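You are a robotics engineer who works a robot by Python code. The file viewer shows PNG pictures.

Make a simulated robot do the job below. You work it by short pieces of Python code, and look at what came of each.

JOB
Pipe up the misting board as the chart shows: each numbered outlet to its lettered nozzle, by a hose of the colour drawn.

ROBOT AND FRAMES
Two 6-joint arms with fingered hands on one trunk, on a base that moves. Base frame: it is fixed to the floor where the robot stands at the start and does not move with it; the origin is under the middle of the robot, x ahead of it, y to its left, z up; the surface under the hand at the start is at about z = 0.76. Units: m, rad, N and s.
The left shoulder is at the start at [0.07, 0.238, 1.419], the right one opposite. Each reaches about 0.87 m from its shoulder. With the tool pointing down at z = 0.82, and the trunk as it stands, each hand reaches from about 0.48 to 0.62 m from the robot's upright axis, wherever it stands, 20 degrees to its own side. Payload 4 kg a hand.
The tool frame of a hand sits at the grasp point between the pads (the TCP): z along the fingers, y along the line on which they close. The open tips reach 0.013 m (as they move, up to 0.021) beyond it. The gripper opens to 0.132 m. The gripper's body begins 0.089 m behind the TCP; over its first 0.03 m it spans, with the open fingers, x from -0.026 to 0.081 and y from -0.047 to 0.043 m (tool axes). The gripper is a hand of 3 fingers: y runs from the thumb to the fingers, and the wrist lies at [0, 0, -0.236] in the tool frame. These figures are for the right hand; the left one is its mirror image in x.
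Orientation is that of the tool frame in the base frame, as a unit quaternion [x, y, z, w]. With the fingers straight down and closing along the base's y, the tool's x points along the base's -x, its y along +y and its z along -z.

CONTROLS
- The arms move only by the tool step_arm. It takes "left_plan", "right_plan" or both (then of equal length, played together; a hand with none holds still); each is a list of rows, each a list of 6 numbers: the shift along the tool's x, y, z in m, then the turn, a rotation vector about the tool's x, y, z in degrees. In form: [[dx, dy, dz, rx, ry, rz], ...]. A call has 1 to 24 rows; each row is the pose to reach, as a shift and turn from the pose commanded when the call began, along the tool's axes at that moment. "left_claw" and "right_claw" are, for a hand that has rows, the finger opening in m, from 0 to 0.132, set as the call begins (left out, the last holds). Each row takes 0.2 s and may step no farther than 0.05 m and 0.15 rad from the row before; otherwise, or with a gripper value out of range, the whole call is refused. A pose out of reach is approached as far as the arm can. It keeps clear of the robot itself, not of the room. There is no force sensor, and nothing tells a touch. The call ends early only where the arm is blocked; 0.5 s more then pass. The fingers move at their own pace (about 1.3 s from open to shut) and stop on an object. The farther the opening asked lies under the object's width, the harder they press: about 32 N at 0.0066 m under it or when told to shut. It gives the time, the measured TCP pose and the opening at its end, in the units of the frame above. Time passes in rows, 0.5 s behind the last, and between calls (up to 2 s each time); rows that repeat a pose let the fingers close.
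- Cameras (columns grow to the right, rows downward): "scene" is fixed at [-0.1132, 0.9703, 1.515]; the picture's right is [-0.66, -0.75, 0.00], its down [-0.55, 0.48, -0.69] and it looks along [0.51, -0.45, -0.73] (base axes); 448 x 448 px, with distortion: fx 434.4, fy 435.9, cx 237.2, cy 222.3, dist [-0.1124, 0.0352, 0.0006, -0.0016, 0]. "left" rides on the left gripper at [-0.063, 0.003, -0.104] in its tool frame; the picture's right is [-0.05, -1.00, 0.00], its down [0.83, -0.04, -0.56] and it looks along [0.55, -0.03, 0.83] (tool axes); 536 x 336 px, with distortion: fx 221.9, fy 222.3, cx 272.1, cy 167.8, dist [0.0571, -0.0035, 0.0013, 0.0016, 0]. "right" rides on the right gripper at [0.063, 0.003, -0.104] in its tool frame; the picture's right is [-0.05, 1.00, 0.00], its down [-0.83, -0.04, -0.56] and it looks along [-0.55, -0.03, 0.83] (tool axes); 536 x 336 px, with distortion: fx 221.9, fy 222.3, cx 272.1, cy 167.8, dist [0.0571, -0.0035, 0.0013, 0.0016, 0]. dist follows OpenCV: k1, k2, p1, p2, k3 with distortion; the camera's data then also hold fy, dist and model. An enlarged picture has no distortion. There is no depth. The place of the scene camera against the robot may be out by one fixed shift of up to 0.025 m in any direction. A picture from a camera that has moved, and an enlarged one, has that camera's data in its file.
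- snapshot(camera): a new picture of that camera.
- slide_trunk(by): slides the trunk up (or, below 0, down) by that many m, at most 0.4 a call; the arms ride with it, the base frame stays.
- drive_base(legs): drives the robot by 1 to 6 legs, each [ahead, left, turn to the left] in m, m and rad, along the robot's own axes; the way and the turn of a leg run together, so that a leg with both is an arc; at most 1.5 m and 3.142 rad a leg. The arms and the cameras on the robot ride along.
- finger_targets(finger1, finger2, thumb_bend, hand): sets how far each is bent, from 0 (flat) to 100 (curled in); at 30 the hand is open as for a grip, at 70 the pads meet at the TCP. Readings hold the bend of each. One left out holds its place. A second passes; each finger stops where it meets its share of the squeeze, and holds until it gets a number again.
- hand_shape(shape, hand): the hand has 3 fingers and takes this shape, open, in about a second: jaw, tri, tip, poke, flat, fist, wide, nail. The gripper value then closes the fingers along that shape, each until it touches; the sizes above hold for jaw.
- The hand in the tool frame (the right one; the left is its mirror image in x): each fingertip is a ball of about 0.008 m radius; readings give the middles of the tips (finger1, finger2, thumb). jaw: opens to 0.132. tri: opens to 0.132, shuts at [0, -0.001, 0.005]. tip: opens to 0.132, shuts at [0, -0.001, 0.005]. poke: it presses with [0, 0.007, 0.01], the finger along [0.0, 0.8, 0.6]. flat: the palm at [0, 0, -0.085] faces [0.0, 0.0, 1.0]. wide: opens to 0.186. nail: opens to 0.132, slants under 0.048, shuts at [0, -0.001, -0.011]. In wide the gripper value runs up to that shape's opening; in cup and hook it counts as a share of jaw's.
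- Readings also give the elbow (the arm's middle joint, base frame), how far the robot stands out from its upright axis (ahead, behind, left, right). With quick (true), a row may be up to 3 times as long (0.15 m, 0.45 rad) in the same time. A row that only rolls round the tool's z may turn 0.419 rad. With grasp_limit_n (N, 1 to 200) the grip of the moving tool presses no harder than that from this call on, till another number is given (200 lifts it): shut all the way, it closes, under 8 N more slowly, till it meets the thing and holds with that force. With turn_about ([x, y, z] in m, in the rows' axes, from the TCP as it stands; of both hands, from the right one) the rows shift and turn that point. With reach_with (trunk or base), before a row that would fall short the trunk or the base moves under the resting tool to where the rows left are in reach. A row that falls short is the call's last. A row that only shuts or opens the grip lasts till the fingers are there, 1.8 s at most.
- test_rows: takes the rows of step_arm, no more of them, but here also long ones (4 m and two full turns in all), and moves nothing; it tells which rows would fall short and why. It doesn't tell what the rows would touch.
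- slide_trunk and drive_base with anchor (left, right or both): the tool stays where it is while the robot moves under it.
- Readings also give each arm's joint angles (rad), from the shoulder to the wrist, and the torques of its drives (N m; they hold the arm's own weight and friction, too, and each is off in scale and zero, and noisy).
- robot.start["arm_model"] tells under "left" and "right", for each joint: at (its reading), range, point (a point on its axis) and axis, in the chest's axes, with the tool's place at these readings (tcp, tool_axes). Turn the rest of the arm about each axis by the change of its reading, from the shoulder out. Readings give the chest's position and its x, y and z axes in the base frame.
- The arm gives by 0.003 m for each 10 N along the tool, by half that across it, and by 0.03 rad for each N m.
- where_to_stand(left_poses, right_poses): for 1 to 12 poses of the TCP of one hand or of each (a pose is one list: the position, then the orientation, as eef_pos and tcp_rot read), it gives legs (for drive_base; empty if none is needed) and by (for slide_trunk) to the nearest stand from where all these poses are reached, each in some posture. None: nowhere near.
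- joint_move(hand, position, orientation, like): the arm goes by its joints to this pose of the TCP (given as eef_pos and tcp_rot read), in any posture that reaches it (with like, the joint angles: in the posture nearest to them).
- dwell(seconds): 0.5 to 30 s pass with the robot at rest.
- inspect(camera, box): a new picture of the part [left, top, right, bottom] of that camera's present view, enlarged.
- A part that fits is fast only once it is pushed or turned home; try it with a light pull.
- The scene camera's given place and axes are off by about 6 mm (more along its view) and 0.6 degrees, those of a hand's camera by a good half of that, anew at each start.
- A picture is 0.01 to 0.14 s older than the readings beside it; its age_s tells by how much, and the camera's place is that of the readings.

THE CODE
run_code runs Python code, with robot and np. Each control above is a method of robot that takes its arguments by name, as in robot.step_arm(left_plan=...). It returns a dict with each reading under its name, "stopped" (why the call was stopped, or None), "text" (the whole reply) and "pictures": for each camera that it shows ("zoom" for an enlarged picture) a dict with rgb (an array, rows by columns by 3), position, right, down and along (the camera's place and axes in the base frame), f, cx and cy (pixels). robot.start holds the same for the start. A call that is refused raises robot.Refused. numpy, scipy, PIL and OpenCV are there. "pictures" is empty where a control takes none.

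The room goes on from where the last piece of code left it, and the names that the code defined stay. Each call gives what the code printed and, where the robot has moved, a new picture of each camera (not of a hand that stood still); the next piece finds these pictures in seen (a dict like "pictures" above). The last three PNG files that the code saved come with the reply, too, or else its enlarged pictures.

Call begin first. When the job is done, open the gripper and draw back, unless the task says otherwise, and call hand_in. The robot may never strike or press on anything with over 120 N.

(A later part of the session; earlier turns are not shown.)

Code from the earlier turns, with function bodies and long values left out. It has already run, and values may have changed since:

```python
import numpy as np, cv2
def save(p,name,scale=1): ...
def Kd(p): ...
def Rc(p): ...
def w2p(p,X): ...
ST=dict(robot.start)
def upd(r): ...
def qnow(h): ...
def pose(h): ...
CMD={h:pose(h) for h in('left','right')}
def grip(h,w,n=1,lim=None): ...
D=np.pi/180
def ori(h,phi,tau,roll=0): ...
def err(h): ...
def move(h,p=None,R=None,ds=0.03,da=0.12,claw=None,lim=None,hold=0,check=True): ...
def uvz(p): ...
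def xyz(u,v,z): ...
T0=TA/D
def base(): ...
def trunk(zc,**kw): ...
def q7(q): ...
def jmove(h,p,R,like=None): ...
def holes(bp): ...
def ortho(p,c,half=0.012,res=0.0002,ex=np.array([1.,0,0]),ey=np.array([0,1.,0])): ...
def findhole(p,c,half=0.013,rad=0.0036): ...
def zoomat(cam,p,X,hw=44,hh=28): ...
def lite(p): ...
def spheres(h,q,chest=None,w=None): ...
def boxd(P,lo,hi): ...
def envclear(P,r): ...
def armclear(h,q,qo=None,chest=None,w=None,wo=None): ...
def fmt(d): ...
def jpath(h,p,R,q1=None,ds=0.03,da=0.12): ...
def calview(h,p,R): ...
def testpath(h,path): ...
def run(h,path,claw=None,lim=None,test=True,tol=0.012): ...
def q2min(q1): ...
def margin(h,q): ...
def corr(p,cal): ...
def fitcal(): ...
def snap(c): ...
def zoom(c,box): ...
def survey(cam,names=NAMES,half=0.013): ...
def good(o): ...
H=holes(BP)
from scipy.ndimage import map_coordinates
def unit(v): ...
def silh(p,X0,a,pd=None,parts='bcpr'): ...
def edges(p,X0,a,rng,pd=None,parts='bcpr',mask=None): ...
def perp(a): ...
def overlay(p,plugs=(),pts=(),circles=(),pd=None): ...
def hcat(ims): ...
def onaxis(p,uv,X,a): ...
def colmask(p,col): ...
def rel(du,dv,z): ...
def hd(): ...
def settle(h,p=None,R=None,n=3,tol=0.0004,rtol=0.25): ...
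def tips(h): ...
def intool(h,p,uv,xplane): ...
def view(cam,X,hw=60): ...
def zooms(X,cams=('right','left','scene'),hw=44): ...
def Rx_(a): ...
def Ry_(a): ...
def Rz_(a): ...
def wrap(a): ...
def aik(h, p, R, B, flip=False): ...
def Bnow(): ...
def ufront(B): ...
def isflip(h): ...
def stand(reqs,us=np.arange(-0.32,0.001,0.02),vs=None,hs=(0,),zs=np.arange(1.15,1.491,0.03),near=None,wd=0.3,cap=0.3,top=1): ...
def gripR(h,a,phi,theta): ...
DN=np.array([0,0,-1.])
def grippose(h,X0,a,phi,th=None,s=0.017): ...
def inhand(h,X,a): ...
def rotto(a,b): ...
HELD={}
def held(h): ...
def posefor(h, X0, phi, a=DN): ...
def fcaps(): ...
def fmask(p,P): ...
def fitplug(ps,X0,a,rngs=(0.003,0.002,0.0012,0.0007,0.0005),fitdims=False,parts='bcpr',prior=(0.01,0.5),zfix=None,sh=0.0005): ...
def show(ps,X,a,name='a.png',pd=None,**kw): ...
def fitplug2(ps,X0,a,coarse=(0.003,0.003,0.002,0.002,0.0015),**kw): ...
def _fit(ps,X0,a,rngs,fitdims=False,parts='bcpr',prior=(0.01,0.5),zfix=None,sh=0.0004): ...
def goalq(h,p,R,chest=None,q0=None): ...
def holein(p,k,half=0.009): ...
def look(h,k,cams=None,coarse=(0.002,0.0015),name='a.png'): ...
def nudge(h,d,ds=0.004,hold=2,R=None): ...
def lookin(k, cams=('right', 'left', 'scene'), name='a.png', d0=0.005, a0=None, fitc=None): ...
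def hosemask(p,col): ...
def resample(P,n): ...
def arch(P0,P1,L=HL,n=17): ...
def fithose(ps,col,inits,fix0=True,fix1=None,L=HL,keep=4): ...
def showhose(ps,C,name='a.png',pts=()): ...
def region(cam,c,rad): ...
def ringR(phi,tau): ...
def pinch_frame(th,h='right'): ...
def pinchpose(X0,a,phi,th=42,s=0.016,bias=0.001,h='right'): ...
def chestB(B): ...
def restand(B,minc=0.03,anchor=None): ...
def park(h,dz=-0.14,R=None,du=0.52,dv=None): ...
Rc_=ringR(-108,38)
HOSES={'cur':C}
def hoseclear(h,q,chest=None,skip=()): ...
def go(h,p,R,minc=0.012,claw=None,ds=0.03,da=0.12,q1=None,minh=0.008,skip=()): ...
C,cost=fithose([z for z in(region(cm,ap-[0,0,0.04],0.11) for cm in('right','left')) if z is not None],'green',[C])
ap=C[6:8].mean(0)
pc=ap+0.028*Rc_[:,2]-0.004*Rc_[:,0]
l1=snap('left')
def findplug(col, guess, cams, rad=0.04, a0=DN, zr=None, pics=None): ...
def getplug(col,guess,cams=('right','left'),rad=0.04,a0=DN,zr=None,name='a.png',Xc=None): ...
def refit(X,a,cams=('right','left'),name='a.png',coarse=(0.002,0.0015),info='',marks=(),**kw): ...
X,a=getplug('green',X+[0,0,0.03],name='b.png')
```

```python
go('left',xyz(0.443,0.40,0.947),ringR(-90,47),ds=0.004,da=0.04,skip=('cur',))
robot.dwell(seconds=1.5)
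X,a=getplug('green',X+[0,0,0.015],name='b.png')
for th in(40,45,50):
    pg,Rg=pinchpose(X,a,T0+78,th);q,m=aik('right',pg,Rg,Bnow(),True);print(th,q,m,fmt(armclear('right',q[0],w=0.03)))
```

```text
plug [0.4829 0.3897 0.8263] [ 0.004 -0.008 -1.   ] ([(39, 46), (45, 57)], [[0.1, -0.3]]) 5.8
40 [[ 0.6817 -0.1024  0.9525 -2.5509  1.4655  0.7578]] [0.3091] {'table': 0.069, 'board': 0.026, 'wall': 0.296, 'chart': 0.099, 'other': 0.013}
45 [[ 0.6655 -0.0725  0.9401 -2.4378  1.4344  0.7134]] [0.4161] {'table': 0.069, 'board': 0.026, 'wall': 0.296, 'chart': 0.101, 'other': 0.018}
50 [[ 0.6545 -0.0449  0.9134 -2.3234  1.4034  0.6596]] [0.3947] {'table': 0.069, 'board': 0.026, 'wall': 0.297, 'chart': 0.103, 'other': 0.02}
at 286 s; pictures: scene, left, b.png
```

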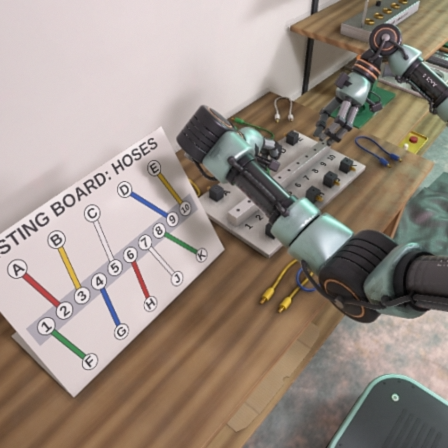

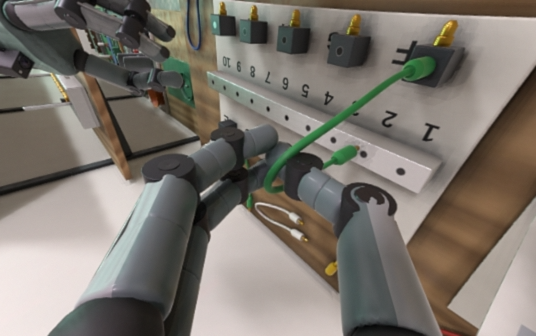

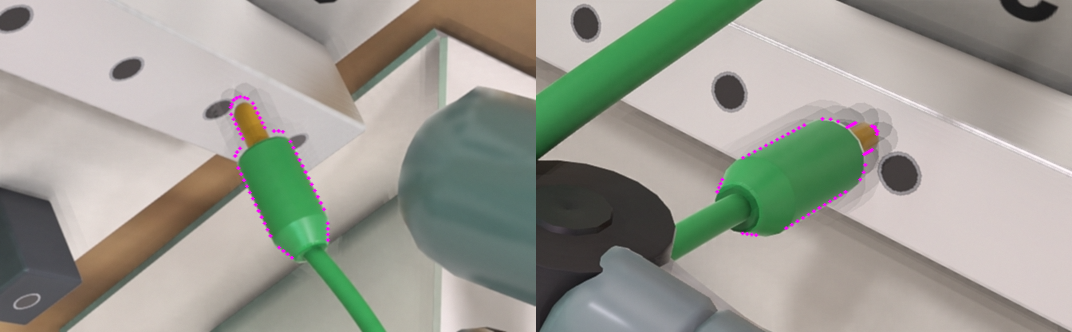

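```python
def fitplug2(ps,X0,a,coarse=(0.003,0.003,0.002,0.002,0.0015),**kw):
    if coarse: X0,a,_,_=_fit(ps,X0,a,rngs=coarse,sh=0.00004,**kw)
    best=None
    for ds in(0,-0.0017,0.0017):
        X,aa,_,inl=_fit(ps,X0+ds*a,a,rngs=(0.0012,0.001,0.0007,0.0005),**kw);sc=sum(i[0] for i in inl[0]);offs=[p['off'] for p in ps]
        if best is None or sc>best[0]+1:best=(sc,X,aa,inl,offs)
    for p,o in zip(ps,best[4]):p['off']=o
    return best[1:4]
zs=[region(cm,X-0.008*a,0.03) for cm in('right','left')]
X,a,inl=fitplug2(zs,X,a,coarse=None);print(uvz(X),inl)
Xq,aq,pd,inl=_fit(zs,X,a,(0.001,0.001,0.0007,0.0005),fitdims=True);print(uvz(Xq),uvz(aq),pd*1000,inl)
show(zs,Xq,aq,'a.png',pd=pd)
grip('right',0.034)
pg,Rg=pinchpose(Xq,DN,T0+78,45);f=xyz(np.cos(78*D),np.sin(78*D),0)
go('right',pg-0.05*f+[0,0,0.005],Rg,skip=('cur',))
move('right',pg,Rg,ds=0.008,hold=2);print(err('right'))
X,a=refit(Xq,aq,name='b.png',marks=tips('right'));print(inhand('right',X-0.016*a,a))
```

```text
[0.4831 0.3902 0.8277] ([(48, 57), (43, 51)], [[0.2, -0.8]])
[0.483  0.3901 0.8277] [ 0.0026  0.0038 -1.    ] [ 6.8321 21.9485 28.9528  3.5391  2.701  13.8936 12.5333  1.8407] ([(57, 57), (48, 57)], [[0.3, -0.8]])
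(array([-0.0008,  0.0017, -0.0001]), array([-0.1109,  0.3172, -0.0857]))
plug [0.4837 0.3904 0.8279] [-0.003 -0.005 -1.   ] ([(48, 49), (1, 4)], [[-0.2, -0.2]]) 
(array([ 0.0052, -0.0013,  0.0041]), array([ 0.6104, -0.3615,  0.7048]))
at 291 s; pictures: scene, right, a.png, b.png
```

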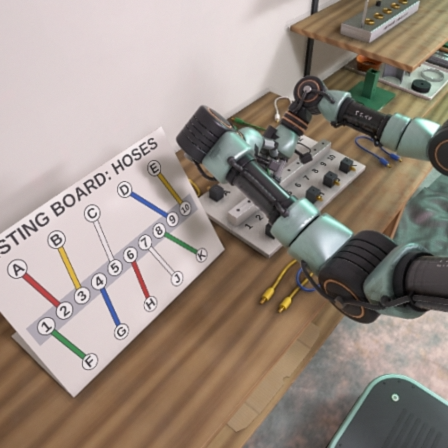

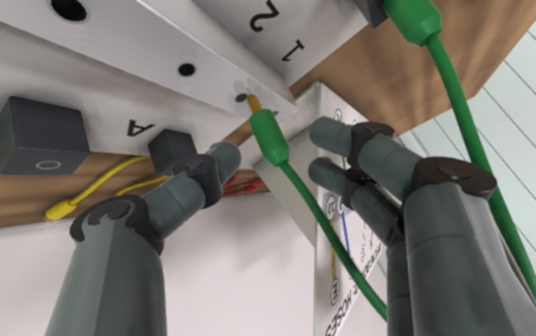

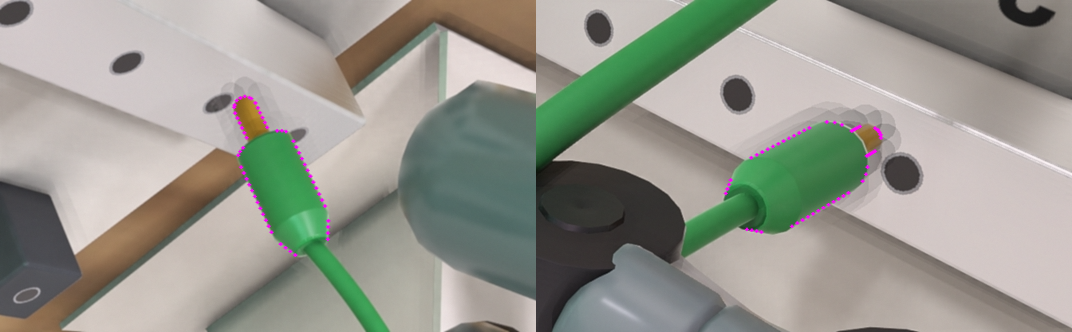

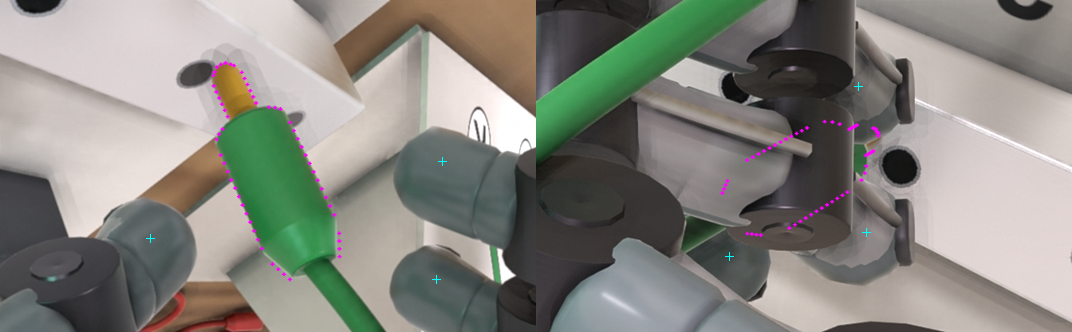

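```python
PD=np.array([0.00682,0.022,0.0285,0.0039,0.0028,0.014,0.0124,0.0017])
r=grip('right',0.0,n=2,lim=10);print(r['right_fingertips'])
X1,a1=refit(X,a,cams=('right',),name='a.png',coarse=(0.004,0.003,0.003,0.002),marks=tips('right'));print(inhand('right',X1-0.016*a1,a1))
r=upd(robot.dwell(seconds=2));print(r['right_fingertips'])
X1,a1=refit(X1,a1,cams=('right',),name='b.png',marks=tips('right'));print(inhand('right',X1-0.016*a1,a1))
```

```text
[[0.0118, 0.0127, 0.0046], [-0.0123, 0.004, 0.0038], [0.0, -0.0116, 0.0031]]
plug [0.4836 0.3904 0.8288] [ 0.084 -0.037 -0.996] ([(43, 44)], []) 
(array([0.0052, 0.0005, 0.0038]), array([ 0.571 , -0.4443,  0.6903]))
[[0.0122, 0.0137, 0.0051], [-0.0124, 0.0024, 0.0034], [0.0004, -0.0094, 0.0024]]
plug [0.483  0.3909 0.8291] [ 0.083 -0.019 -0.996] ([(43, 43)], []) 
(array([0.0052, 0.0011, 0.0036]), array([ 0.5629, -0.4345,  0.7031]))
at 295 s; pictures: scene, right, a.png, b.png
```

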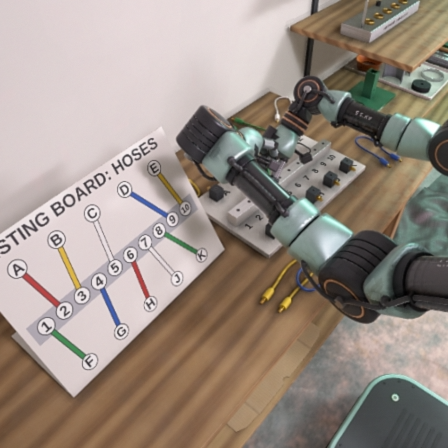

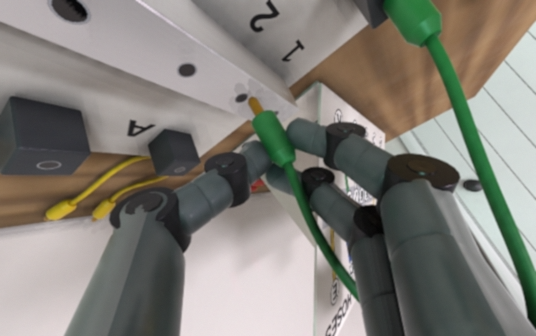

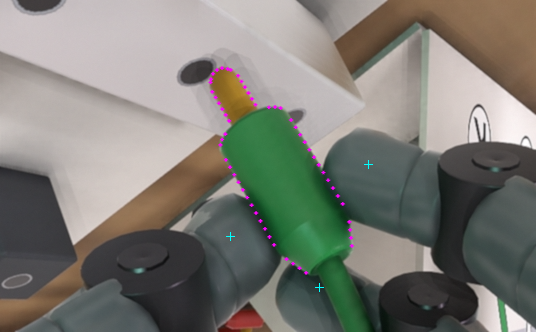

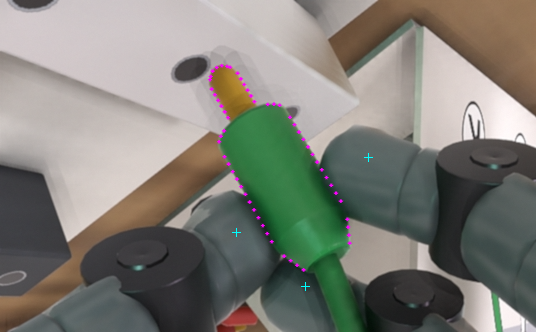

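```python
HELD['right']=inhand('right',X1,a1)
nudge('left',xyz(0,0.003,-0.008),hold=0)
grip('left',0.055,n=2,lim=10)
nudge('left',xyz(0,0.05,0.01),ds=0.01,hold=0)
l1=snap('left')
Rv_=ori('left',T0-65,70);pv=xyz(0.40,0.53,0.90);print(aik('left',pv,Rv_,Bnow()))
go('left',xyz(0.40,0.52,0.98),ringR(-75,60),skip=('cur',))
go('left',pv,Rv_,skip=('cur',))
print(ST['right_fingertips'],fmt(armclear('left',qnow('left'))))
save(l1,'a.png')
```

```text
(array([[ 0.1394,  0.197 ,  1.5817,  1.3316, -1.2231,  0.3059]]), array([0.7769]))
[[0.0122, 0.0137, 0.0051], [-0.0124, 0.0024, 0.0034], [0.0004, -0.0094, 0.0024]] {'table': 0.121, 'board': 0.097, 'wall': 0.384, 'chart': 0.069, 'other': 0.124}
at 305 s; pictures: scene, left, a.png
```

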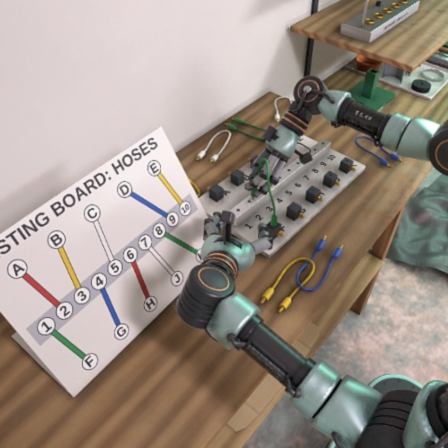

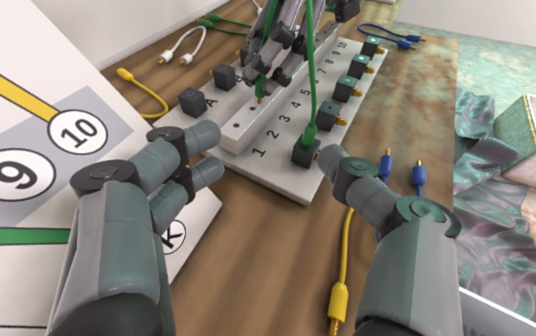

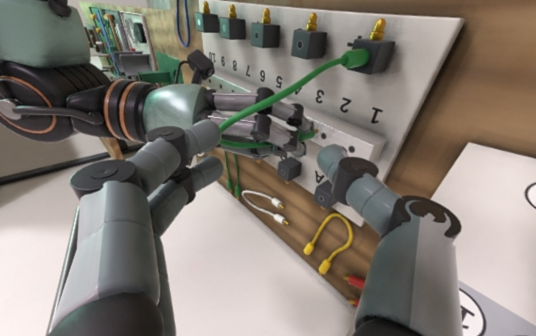

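```python
def register(p,k,thr=0.28):
    X,s,_=findhole(p,H[k],0.0095,rad=0.0036);d=H[k]-X;v=unit(H[k]-p['position']);d=d-(d@v)*v
    ok=s>thr and np.linalg.norm(d)<0.003
    if ok:p['position']=np.array(p['position'])+d
    return (round(s,2),round(np.linalg.norm(d)*1000,1),'reg' if ok else 'no')
def look(h,k,cams=('right','left','scene'),coarse=(0.002,0.0015),name='a.png'):
    X,a=held(h);c=(X-0.028*a+H[k]-[0,0,0.004])/2;zs=[];info=[]
    for cm in cams:
        p=snap(cm);uv=w2p(p,np.array([X-0.031*a,H[k]-[0,0,0.008],X+0.016*a]));hh=max(28,np.ptp(uv[:,1])/2+8,np.ptp(uv[:,0])/3.2+10)
        zz=zoomat(cm,p,c,37 if cm=='scene' else int(hh*1.6),int(hh))
        if zz is not None:
            p0=np.array(zz['position']);info.append(register(zz,k));zs.append(zz)
            if cm==h: dreg=zz['position']-p0
    X,a,inl=fitplug2(zs,X+dreg,a,coarse=coarse,sh=0.0002);e=X+PD[5]*a-H[k]
    print('tip-hole mm',np.round(uvz(e)*1000,2),'axis',np.round(uvz(a),3),inl,info)
    if name: save(hcat([overlay(p,[(X+p['off'],a)],circles=[(H[k],0.0036)]) for p in zs]),name)
    HELD[h]=inhand(h,X-dreg,a);return e,a
def correct(h,e,a,ztip,rot=True):
    # turn about the tip so the plug is upright and bring the tip to ztip over the hole
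    P,R=CMD[h];tip=P+R@(HELD[h][0]+PD[5]*HELD[h][1]);Q=rotto(a,DN) if rot else np.eye(3)
    move(h,tip+Q@(P-tip)-e+[0,0,ztip],Q@R,ds=0.004,da=0.04,hold=2,check=False)
def over(h,k,ztip=0.012,ds=0.01):
    X,a=held(h);P,R=pose(h);Q=rotto(a,DN);R=Q@R;p=H[k]+[0,0,ztip+PD[5]]-R@HELD[h][0]
    print(aik(h,p-[0,0,ztip+PD[5]],R,Bnow(),True),fmt(armclear(h,goalq(h,p,R))))
    if pose(h)[0][2]<p[2]-0.002: move(h,[P[0],P[1],p[2]],R,ds=ds)
    move(h,p,R,ds=ds,hold=2)
over('right','1')
e,a=look('right','1',name='a.png')
correct('right',e,a,0.004)
e,a=look('right','1',name='b.png',coarse=None)
```

```text
(array([[ 0.879 , -0.1285,  0.4741, -2.4106,  1.2716,  0.6513]]), array([0.0432])) {'table': 0.078, 'board': 0.035, 'wall': 0.283, 'chart': 0.055, 'other': 0.086}
Traceback (most recent call last):
  File "code74", line 29, in <module>
    e,a=look('right','1',name='a.png')
        ~~~~^^^^^^^^^^^^^^^^^^^^^^^^^^
  File "code74", line 15, in look
    X,a,inl=fitplug2(zs,X+dreg,a,coarse=coarse,sh=0.0002);e=X+PD[5]*a-H[k]
            ~~~~~~~~^^^^^^^^^^^^^^^^^^^^^^^^^^^^^^^^^^^^^
  File "code71", line 3, in fitplug2
    if coarse: X0,a,_,_=_fit(ps,X0,a,rngs=coarse,sh=0.00004,**kw)
                        ~~~~^^^^^^^^^^^^^^^^^^^^^^^^^^^^^^^^^^^^^
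TypeError: _fit() got multiple values for keyword argument 'sh'
at 307 s; pictures: scene, right, 842_zoom.png, 844_zoom.png, 846_zoom.png
```

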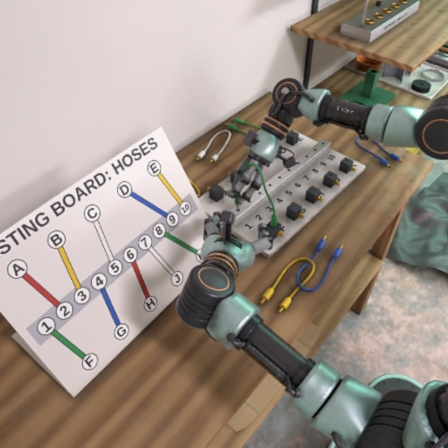

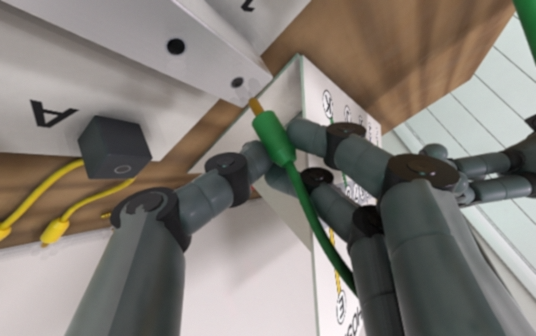

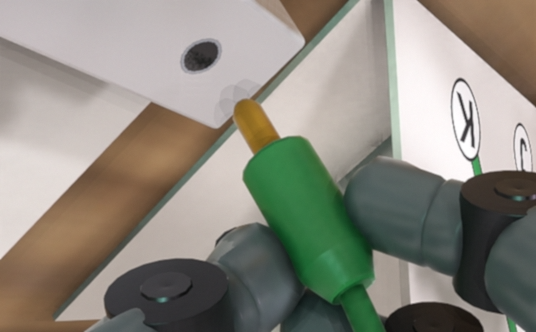

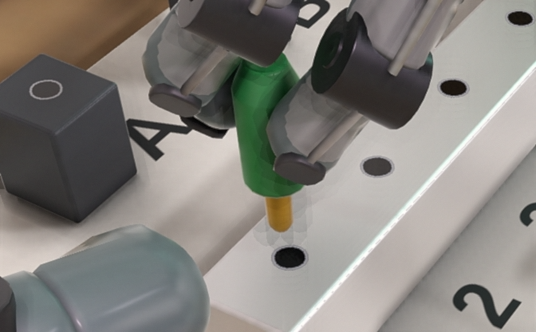

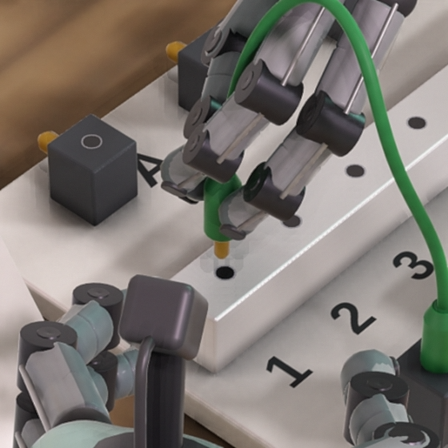

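```python
def fitplug2(ps,X0,a,coarse=(0.003,0.003,0.002,0.002,0.0015),sh=0.0004,**kw):
    if coarse: X0,a,_,_=_fit(ps,X0,a,rngs=coarse,sh=0.00004,**kw)
    best=None
    for ds in(0,-0.0017,0.0017):
        X,aa,_,inl=_fit(ps,X0+ds*a,a,rngs=(0.0012,0.001,0.0007,0.0005),sh=sh,**kw);sc=sum(i[0] for i in inl[0]);offs=[p['off'] for p in ps]
        if best is None or sc>best[0]+1:best=(sc,X,aa,inl,offs)
    for p,o in zip(ps,best[4]):p['off']=o
    return best[1:4]
restand([-0.13,0.435,0,1.27],anchor='both')
e,a=look('right','1',name='a.png')
correct('right',e,a,0.004)
e,a=look('right','1',name='b.png',coarse=None);print(HELD['right'],qnow('right'))
```

```text
base [-0.1301  0.4326  0.0652] None
tip-hole mm [-1.98  3.27 11.46] axis [ 0.008  0.003 -1.   ] ([(41, 42), (37, 39), (30, 37)], [[-0.1, 0.0], [0.1, 0.0]]) [(0.75, np.float64(0.9), 'reg'), (1.32, np.float64(1.4), 'reg'), (1.2, np.float64(0.2), 'reg')]
tip-hole mm [ 0.   -0.54  4.06] axis [ 0.002  0.001 -1.   ] ([(41, 41), (35, 40), (25, 39)], [[-0.0, -0.1], [0.1, 0.1]]) [(0.71, np.float64(1.0), 'reg'), (1.32, np.float64(1.4), 'reg'), (1.21, np.float64(0.2), 'reg')]
(array([ 0.0147, -0.0039,  0.0165]), array([ 0.5515, -0.4378,  0.71  ])) [ 0.698 -0.129  0.873 -2.464  1.456  0.787]
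at 310 s; pictures: scene, right, a.png, b.png
```

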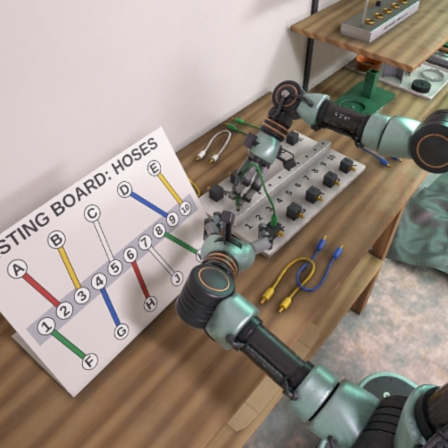

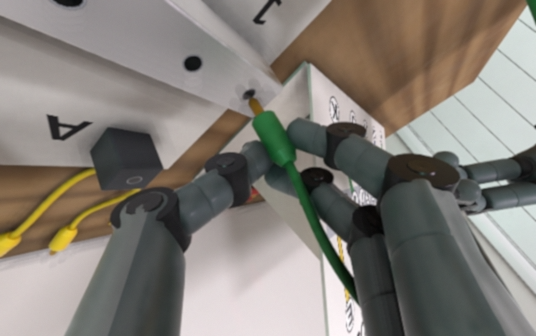

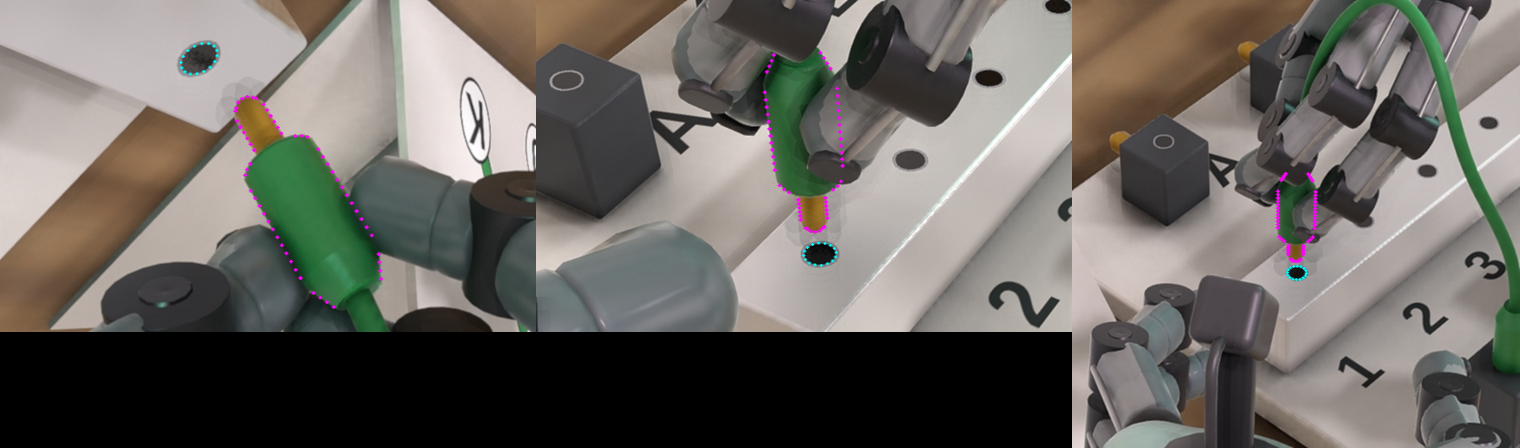

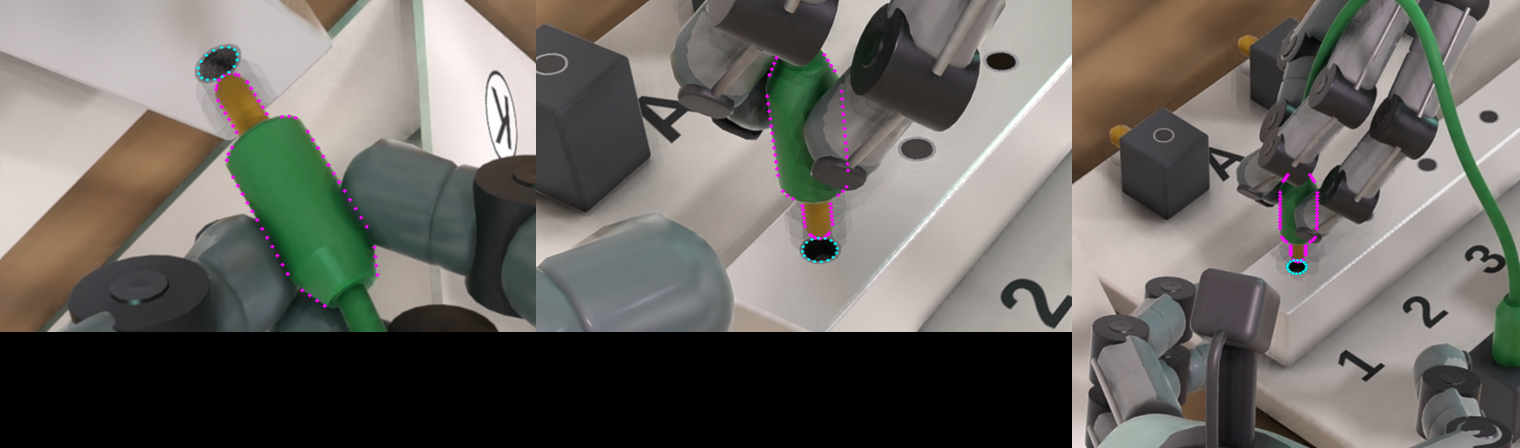

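```python
def lookin(k,cams=('scene','left','right'),name='a.png',X0=None,a0=DN,quiet=False):
    zs=[]
    for cm in cams:
        p=snap(cm);uv=w2p(p,np.array([H[k]+[0,0,0.042],H[k]-[0,0,0.006]]));hh=max(28,np.ptp(uv[:,1])/2+8,np.ptp(uv[:,0])/3.2+8)
        zz=zoomat(cm,p,H[k]+[0,0,0.016],37 if cm=='scene' else int(hh*1.6),int(hh))
        if zz is not None: zs.append(zz)
    X,a,inl=fitplug2(zs,H[k] if X0 is None else X0,a0,parts='bcr',coarse=(0.003,0.002,0.0015),sh=0.0007)
    if not quiet: print('face-hole mm',np.round(uvz(X-H[k])*1000,1),'axis',np.round(uvz(a),3),inl)
    if name: save(hcat([overlay(p,[(X+p.get('off',0),a)],circles=[(H[k],0.0036)]) for p in zs]),name)
    return X,a,inl
def pstep(k,d,name='a.png'):
    nudge('right',d,ds=0.002,hold=1);X0,a0=held('right')
    print('err',np.round(uvz(err('right')[0])*1000,1),'tq',ST['right_joint torques'][:4],'pred face',round((X0[2]-H[k][2])*1000,1),end=' ')
    X,a,inl=lookin(k,name=name,X0=np.array([H[k][0],H[k][1],max(X0[2],H[k][2])]),a0=a0);return X,a
X,a=pstep('1',np.array([-e[0]*0.7,-e[1]*0.7,-0.010]))
if X[2]-H['1'][2]<0.0105:
    X,a=pstep('1',np.array([a[0]*0.015,a[1]*0.015,-0.005]),'b.png')
    if np.hypot(*a[:2])<0.12: X,a=pstep('1',np.array([a[0]*0.015,a[1]*0.015,-0.004]),'c.png')
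```

```text
err [ 0.6 -0.7  2.4] tq [14.86, -0.76, 0.95, 3.63] pred face 9.7 face-hole mm [-0.1 -0.3  9.9] axis [-0.014 -0.015 -1.   ] ([(15, 19), (20, 20), (24, 24)], [[1.4, -0.0], [0.1, -0.8]])
err [1.9 0.1 3.8] tq [14.63, -0.25, 1.04, 3.76] pred face 6.1 face-hole mm [ 0.  -0.4  5.7] axis [-0.006 -0.011 -1.   ] ([(13, 18), (21, 22), (24, 24)], [[1.5, -0.2], [0.0, -0.8]])
err [2.1 1.1 5. ] tq [13.06, 1.04, 0.87, 1.48] pred face 3.3 face-hole mm [-0.2 -0.4  5.3] axis [ 0.003  0.001 -1.   ] ([(13, 19), (14, 15), (24, 24)], [[-0.6, -1.4], [0.0, -0.8]])
at 315 s; pictures: scene, right, a.png, b.png, c.png
```

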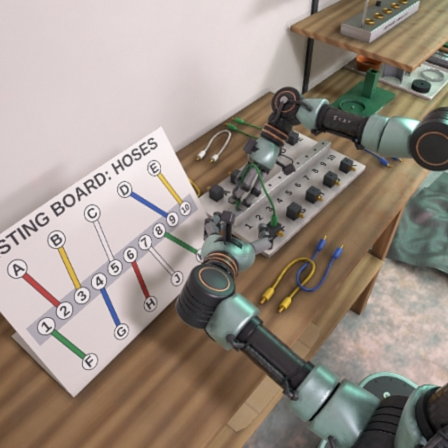

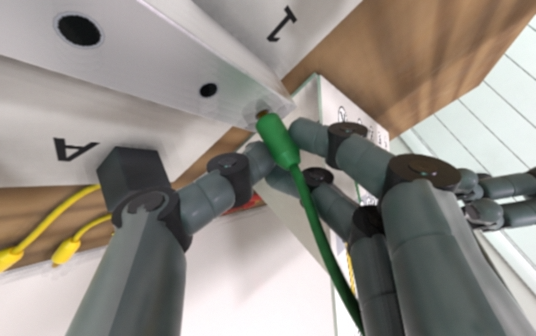

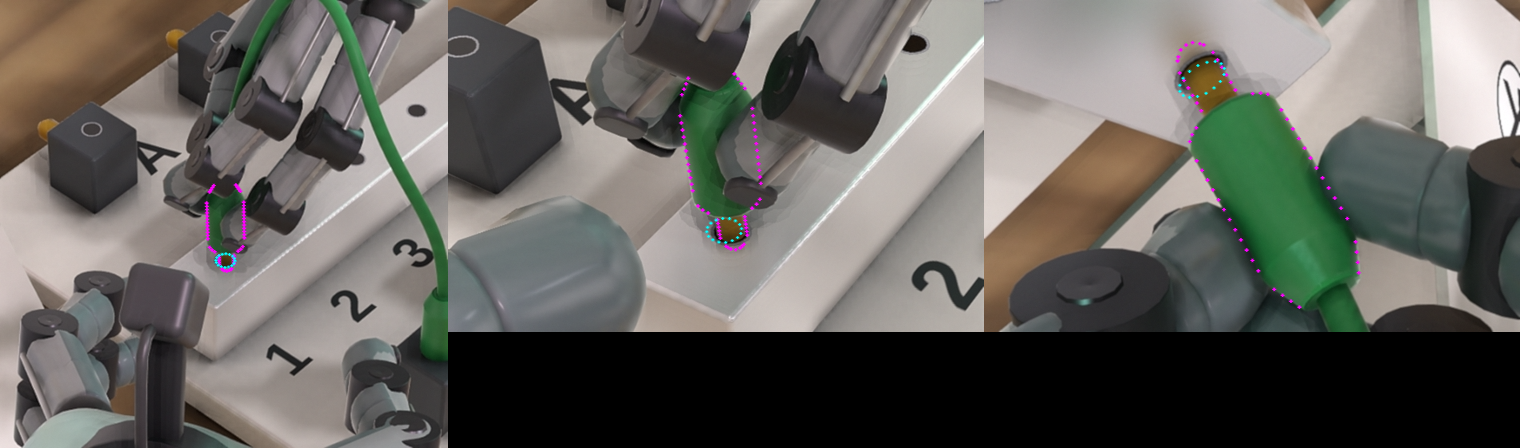

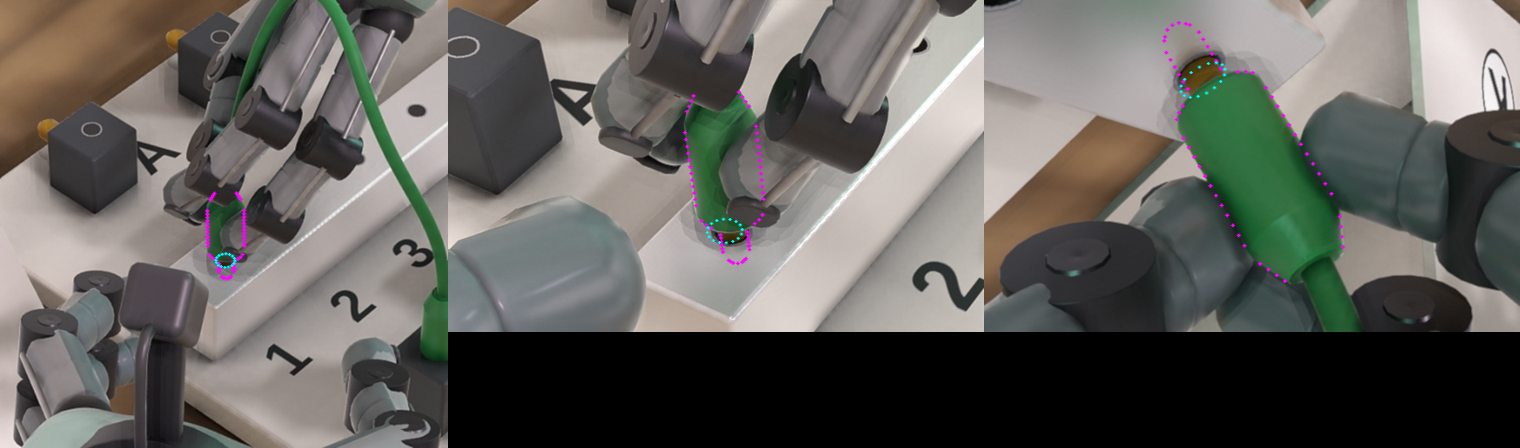

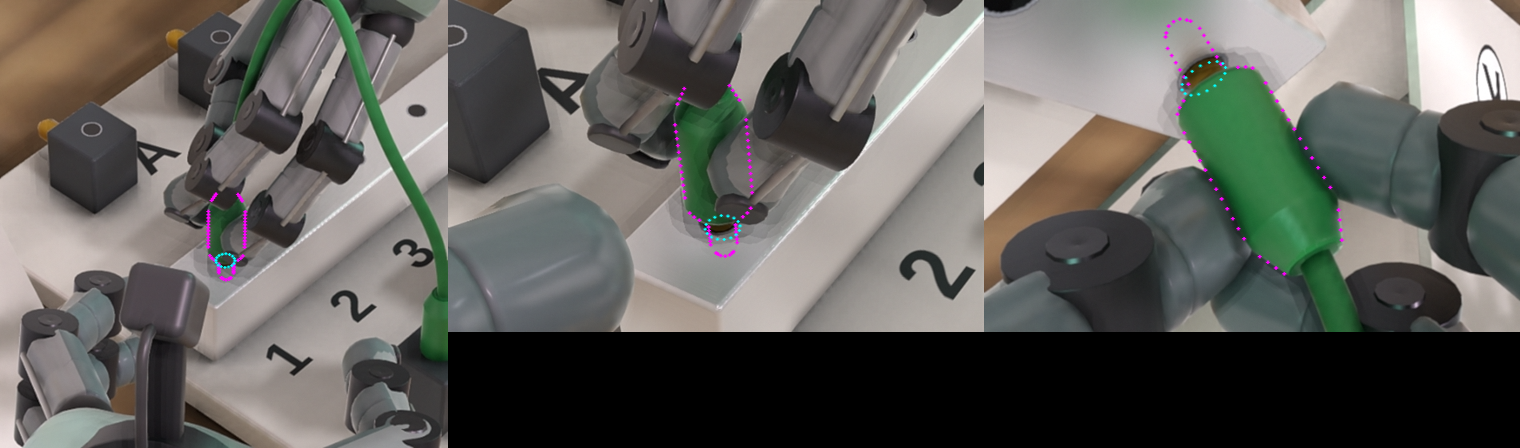

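```python
r=grip('right',0.0,n=1,lim=18);print(r['right_fingertips'])
X,a=pstep('1',np.array([0,0,-0.003]),'a.png');print(ST['right_fingertips'])
if np.hypot(*a[:2])<0.12 and X[2]-H['1'][2]>0.0006: X,a=pstep('1',np.array([a[0]*0.015,a[1]*0.015,-0.003]),'b.png');print(ST['right_fingertips'])
```

```text
[[0.0118, 0.0157, 0.0061], [-0.0124, -0.0001, 0.0014], [0.0005, -0.0078, 0.0015]]
err [ 1.6 -0.7  6.7] tq [11.92, 0.8, 1.37, 0.1] pred face 2.0 face-hole mm [-0.  -0.5  4.1] axis [ 0.018 -0.008 -1.   ] ([(18, 20), (18, 20), (23, 23)], [[-0.6, -1.3], [-0.3, 0.0]])
[[0.012, 0.0154, 0.0052], [-0.0124, -0.0001, 0.0014], [0.0005, -0.0078, 0.0015]]
err [ 2.7 -0.4  7.4] tq [9.73, 0.65, 1.41, 0.31] pred face -0.3 face-hole mm [ 0.3 -0.8  3.1] axis [ 0.012 -0.002 -1.   ] ([(17, 20), (14, 16), (22, 22)], [[-0.6, -1.4], [0.0, -1.0]])
[[0.0119, 0.0155, 0.0063], [-0.0124, -0.0001, 0.0014], [-0.0003, -0.0055, 0.002]]
at 320 s; pictures: scene, right, a.png, b.png
```

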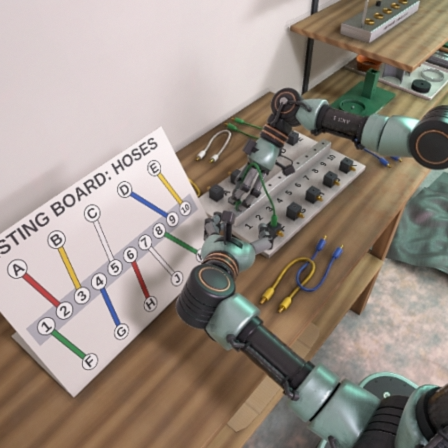

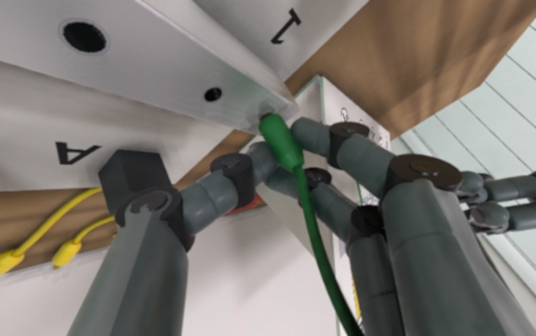

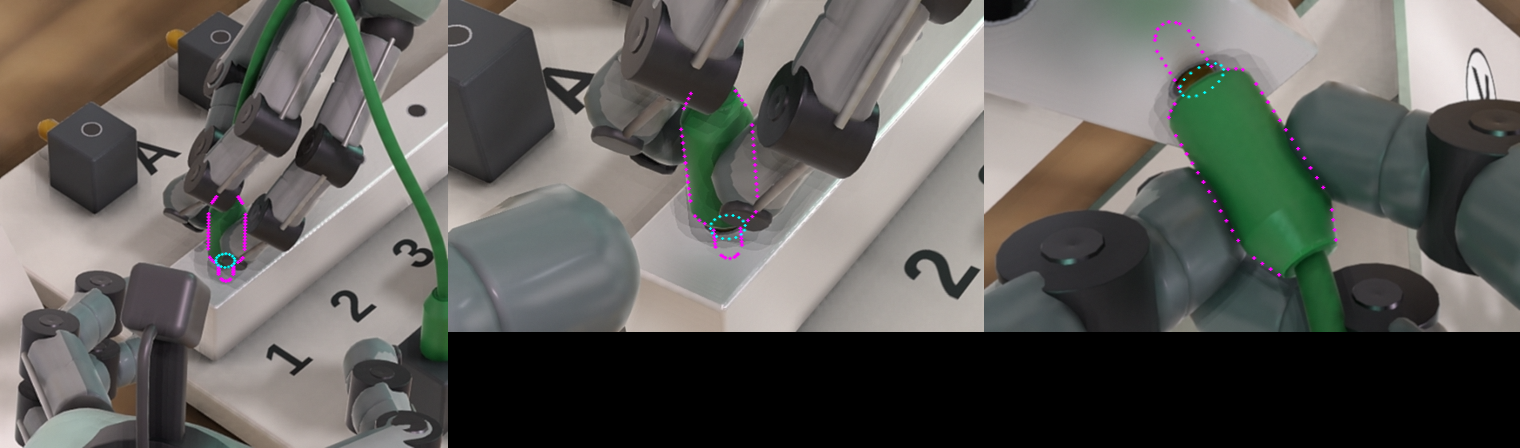

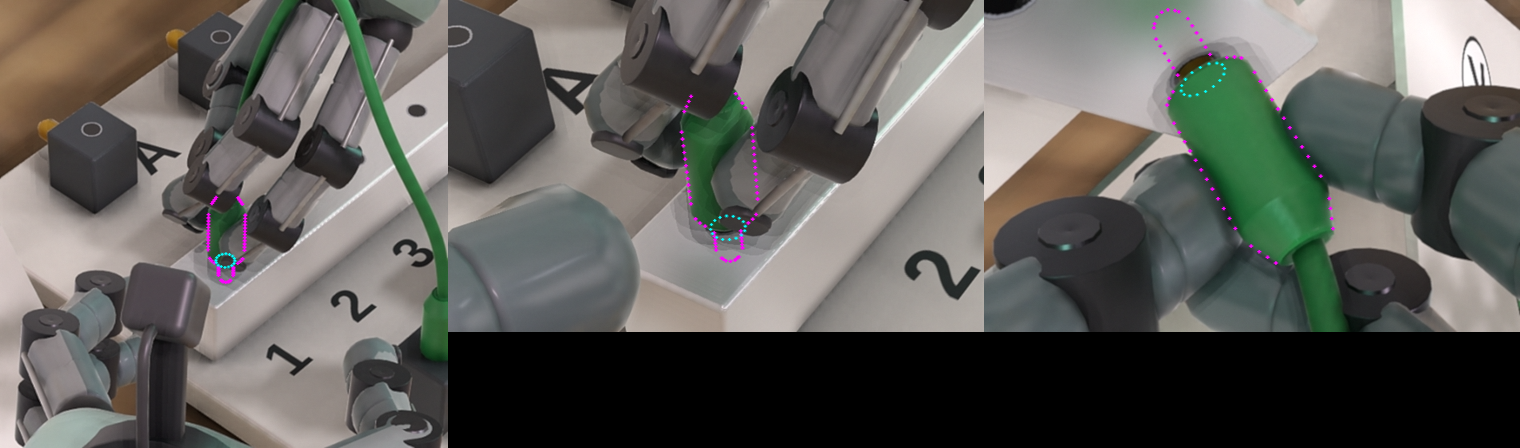

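```python
X,a=pstep('1',np.array([0,0,-0.003]),'a.png');print(ST['right_fingertips'],(tips('right')[:,2]-H['1'][2])*1000)
if np.hypot(*a[:2])<0.12 and X[2]-H['1'][2]>0.0006: X,a=pstep('1',np.array([0,0,-0.003]),'b.png');print(ST['right_fingertips'],(tips('right')[:,2]-H['1'][2])*1000)
```

```text
err [ 3.6 -0.4  6.7] tq [10.67, 1.23, 0.94, 0.55] pred face -4.0 face-hole mm [ 0.7 -1.  -1.6] axis [-0.003 -0.011 -1.   ] ([(16, 19), (13, 18), (23, 23)], [[-0.4, 1.3], [0.1, -0.1]])
[[0.0119, 0.0155, 0.0063], [-0.0124, -0.0001, 0.0014], [-0.0003, -0.0055, 0.002]] [13.2619 23.4755 13.9671]
at 321 s; pictures: scene, right, a.png
```

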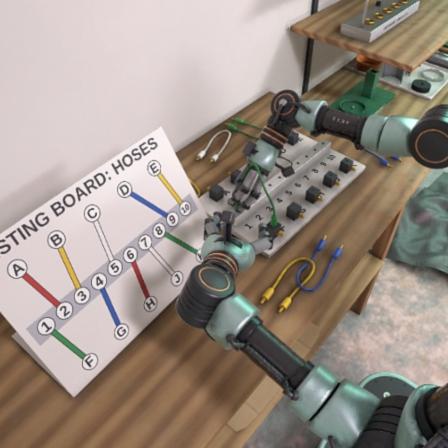

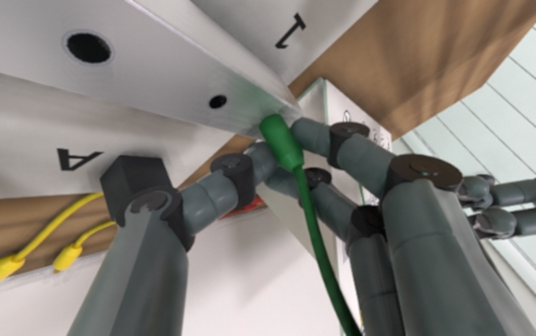

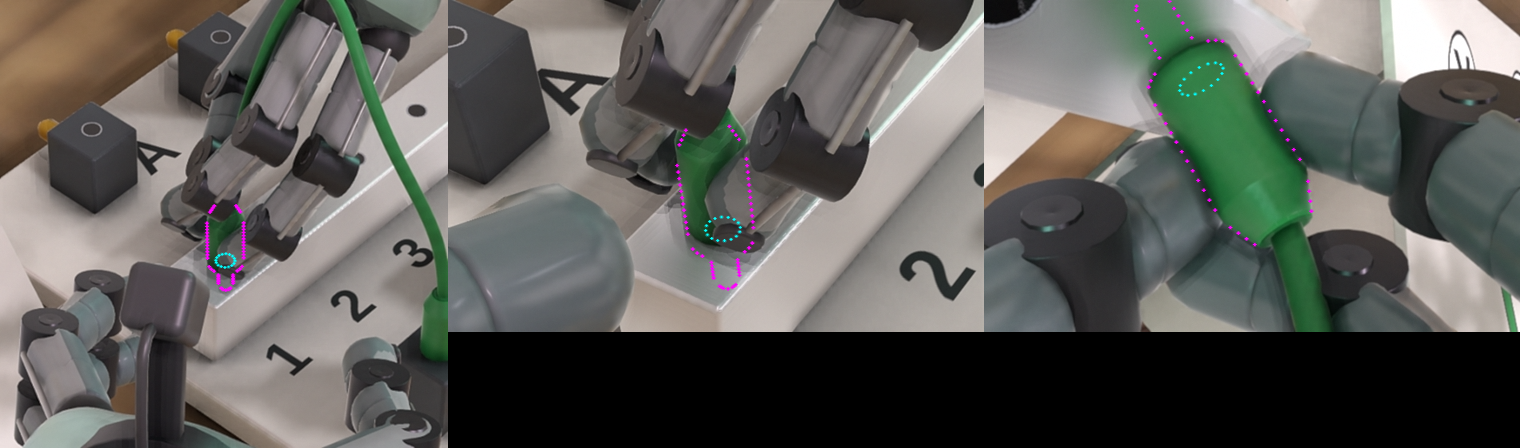

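```python
nudge('right',xyz(0.001,0,0.006),ds=0.003);print(uvz(err('right')[0])*1000,ST['right_joint torques'][:4])
nudge('right',[0,0,0.004],ds=0.002);print(uvz(err('right')[0])*1000,ST['right_joint torques'][:4])
X,a,inl=lookin('1',name=None)
nudge('right',[0,0,-0.002],ds=0.002)
grip('right',0.03,n=2,lim=10)
f=unit(CMD['right'][1][:,2]*[1,1,0])
nudge('right',-0.03*f+[0,0,0.004],ds=0.008,hold=0)
nudge('right',-0.07*f+[0,0,0.02],ds=0.015,hold=0)
robot.dwell(seconds=1)
X,a,inl=lookin('1',name='a.png');X,a,inl=lookin('F',name='b.png')
```

```text
[1.2335 0.0294 0.6905] [14.8, -0.68, 1.25, 3.63]
[-0.0529  0.217  -2.4095] [17.66, -1.94, 0.74, 4.55]
face-hole mm [ 0.3 -0.7 -0.8] axis [ 0.013  0.005 -1.   ] ([(16, 20), (16, 17), (22, 23)], [[-0.0, -0.7], [-0.1, 0.2]])
face-hole mm [ 0.5 -0.7 -0.1] axis [ 0.009  0.011 -1.   ] ([(38, 38), (38, 38), (5, 5)], [[0.0, -0.6], [0.2, 0.0]])
face-hole mm [ 0.2 -0.  -0.1] axis [-0.008  0.01  -1.   ] ([(30, 38), (34, 38), (36, 38)], [[-0.4, -0.7], [0.0, -0.1]])
at 329 s; pictures: scene, right, a.png, b.png
```

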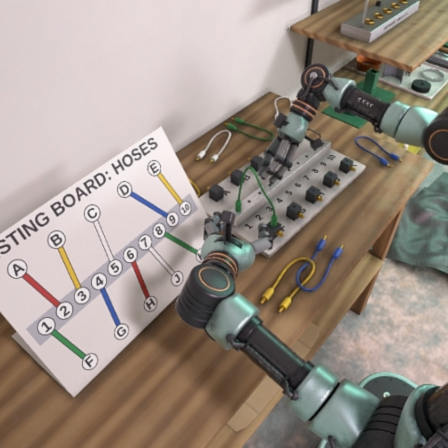

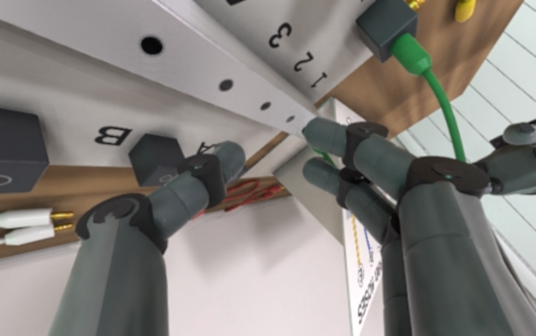

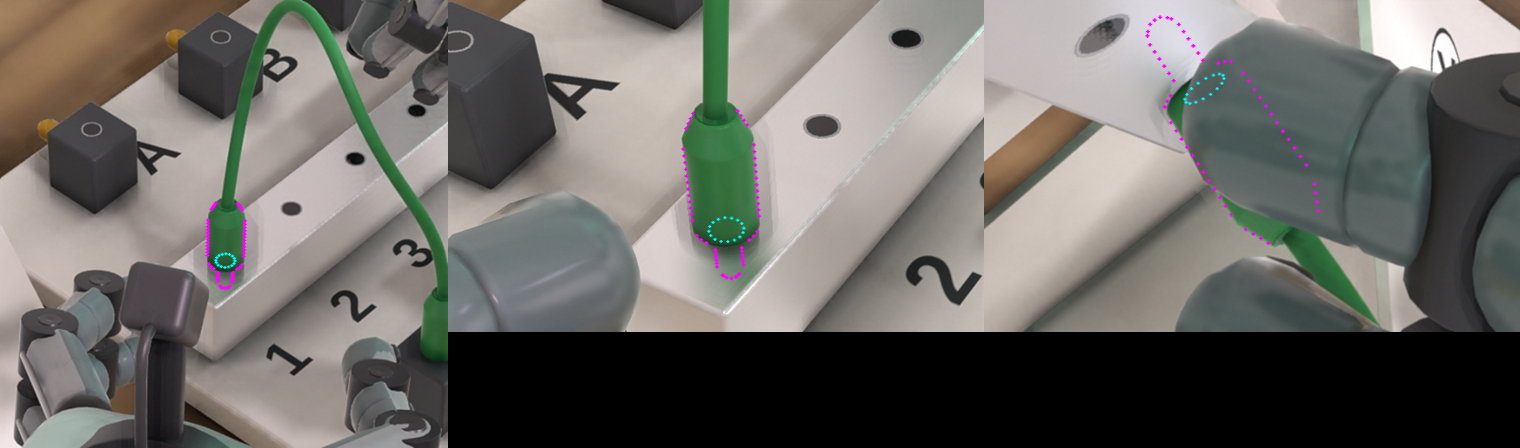

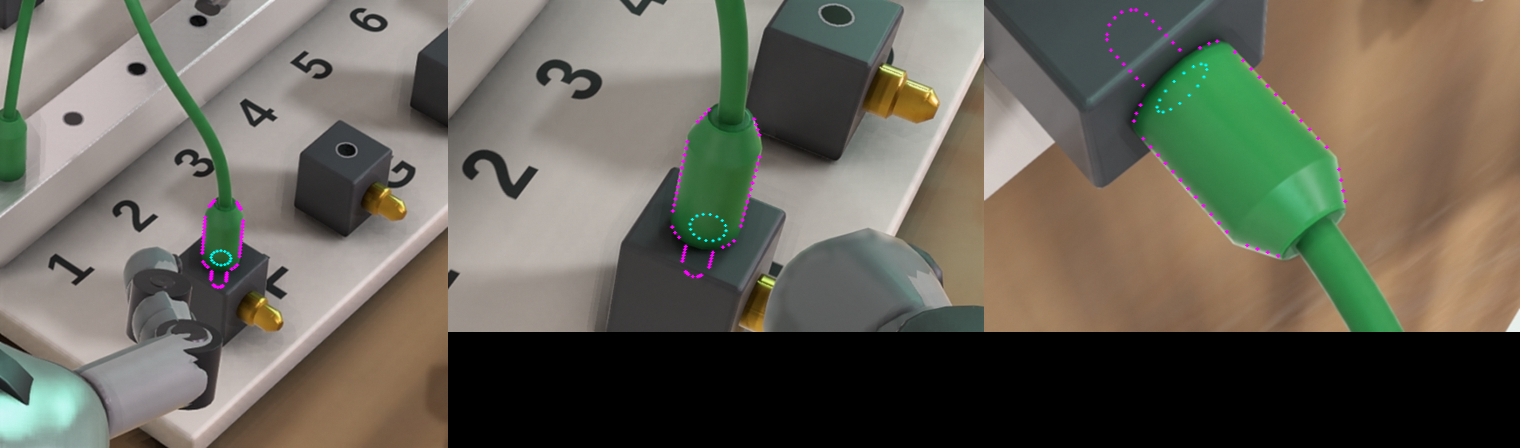

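```python
def top(k): return H[k]+[0,0,PD[2]]
def record(k1,k2,col,name=None):
    c=(H[k1]+H[k2])/2+[0,0,0.07];ps=[z for z in(region(cm,c,0.1) for cm in('right','left','scene')) if z is not None]
    C,cost=fithose(ps,col,[arch(top(k1),top(k2))],fix1=top(k2));HOSES.pop('cur',None);HOSES[k1+k2]=C
    print('arch top',uvz(C[C[:,2].argmax()]),round(cost,1))
    if name: showhose(ps,C,name)
go('right',xyz(0.40,0.22,0.98),ori('right',T0+70,50,180),skip=('cur',))
record('1','F','green')
go('left',xyz(0.35,0.56,1.05),ori('left',T0-55,65))
park('left');park('right')
restand([-0.02,0.30,0,1.45])
grip('left',0.132)
go('left',xyz(0.70,0.52,1.14),ori('left',T0+10,35))
robot.dwell(seconds=0.5);B1=snap('left');B1z=zoom('left',[130,70,400,240]);S1=snap('scene')
go('left',xyz(0.70,0.40,1.05),ori('left',T0+15,50))
robot.dwell(seconds=0.5);B2=snap('left')
save(B1,'a.png',2);save(B2,'b.png',2)
```

```text
arch top [0.4567 0.4285 0.9371] 25.8
trunk [-0.187, 0.4116, 1.4488] None
base [-0.0211  0.3002 -0.164 ] None
Traceback (most recent call last):
  File "code80", line 16, in <module>
    go('left',xyz(0.70,0.40,1.05),ori('left',T0+15,50))
    ~~^^^^^^^^^^^^^^^^^^^^^^^^^^^^^^^^^^^^^^^^^^^^^^^^^
  File "code66", line 8, in go
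    path,qs=jpath(h,np.array(p,float),R,q1,ds,da);cl=[armclear(h,q) for q in qs[1:]]
            ~~~~~^^^^^^^^^^^^^^^^^^^^^^^^^^^^^^^^
  File "code20", line 38, in jpath
    q0=qnow(h);q1=goalq(h,p,R) if q1 is None else q1;c,A=chestT()
                  ~~~~~^^^^^^^
  File "code55", line 4, in goalq
    if m[0]<-0.2: raise RuntimeError(f'out of reach {q[0]} {m[0]:.2f}')
                  ^^^^^^^^^^^^^^^^^^^^^^^^^^^^^^^^^^^^^^^^^^^^^^^^^^^^^
RuntimeError: out of reach [ 0.4844 -0.395   1.148  -0.7704 -0.879   2.1316] -0.57
at 347 s; pictures: scene, right, left, 952_zoom.png, 954_zoom.png, 968_zoom.png
```

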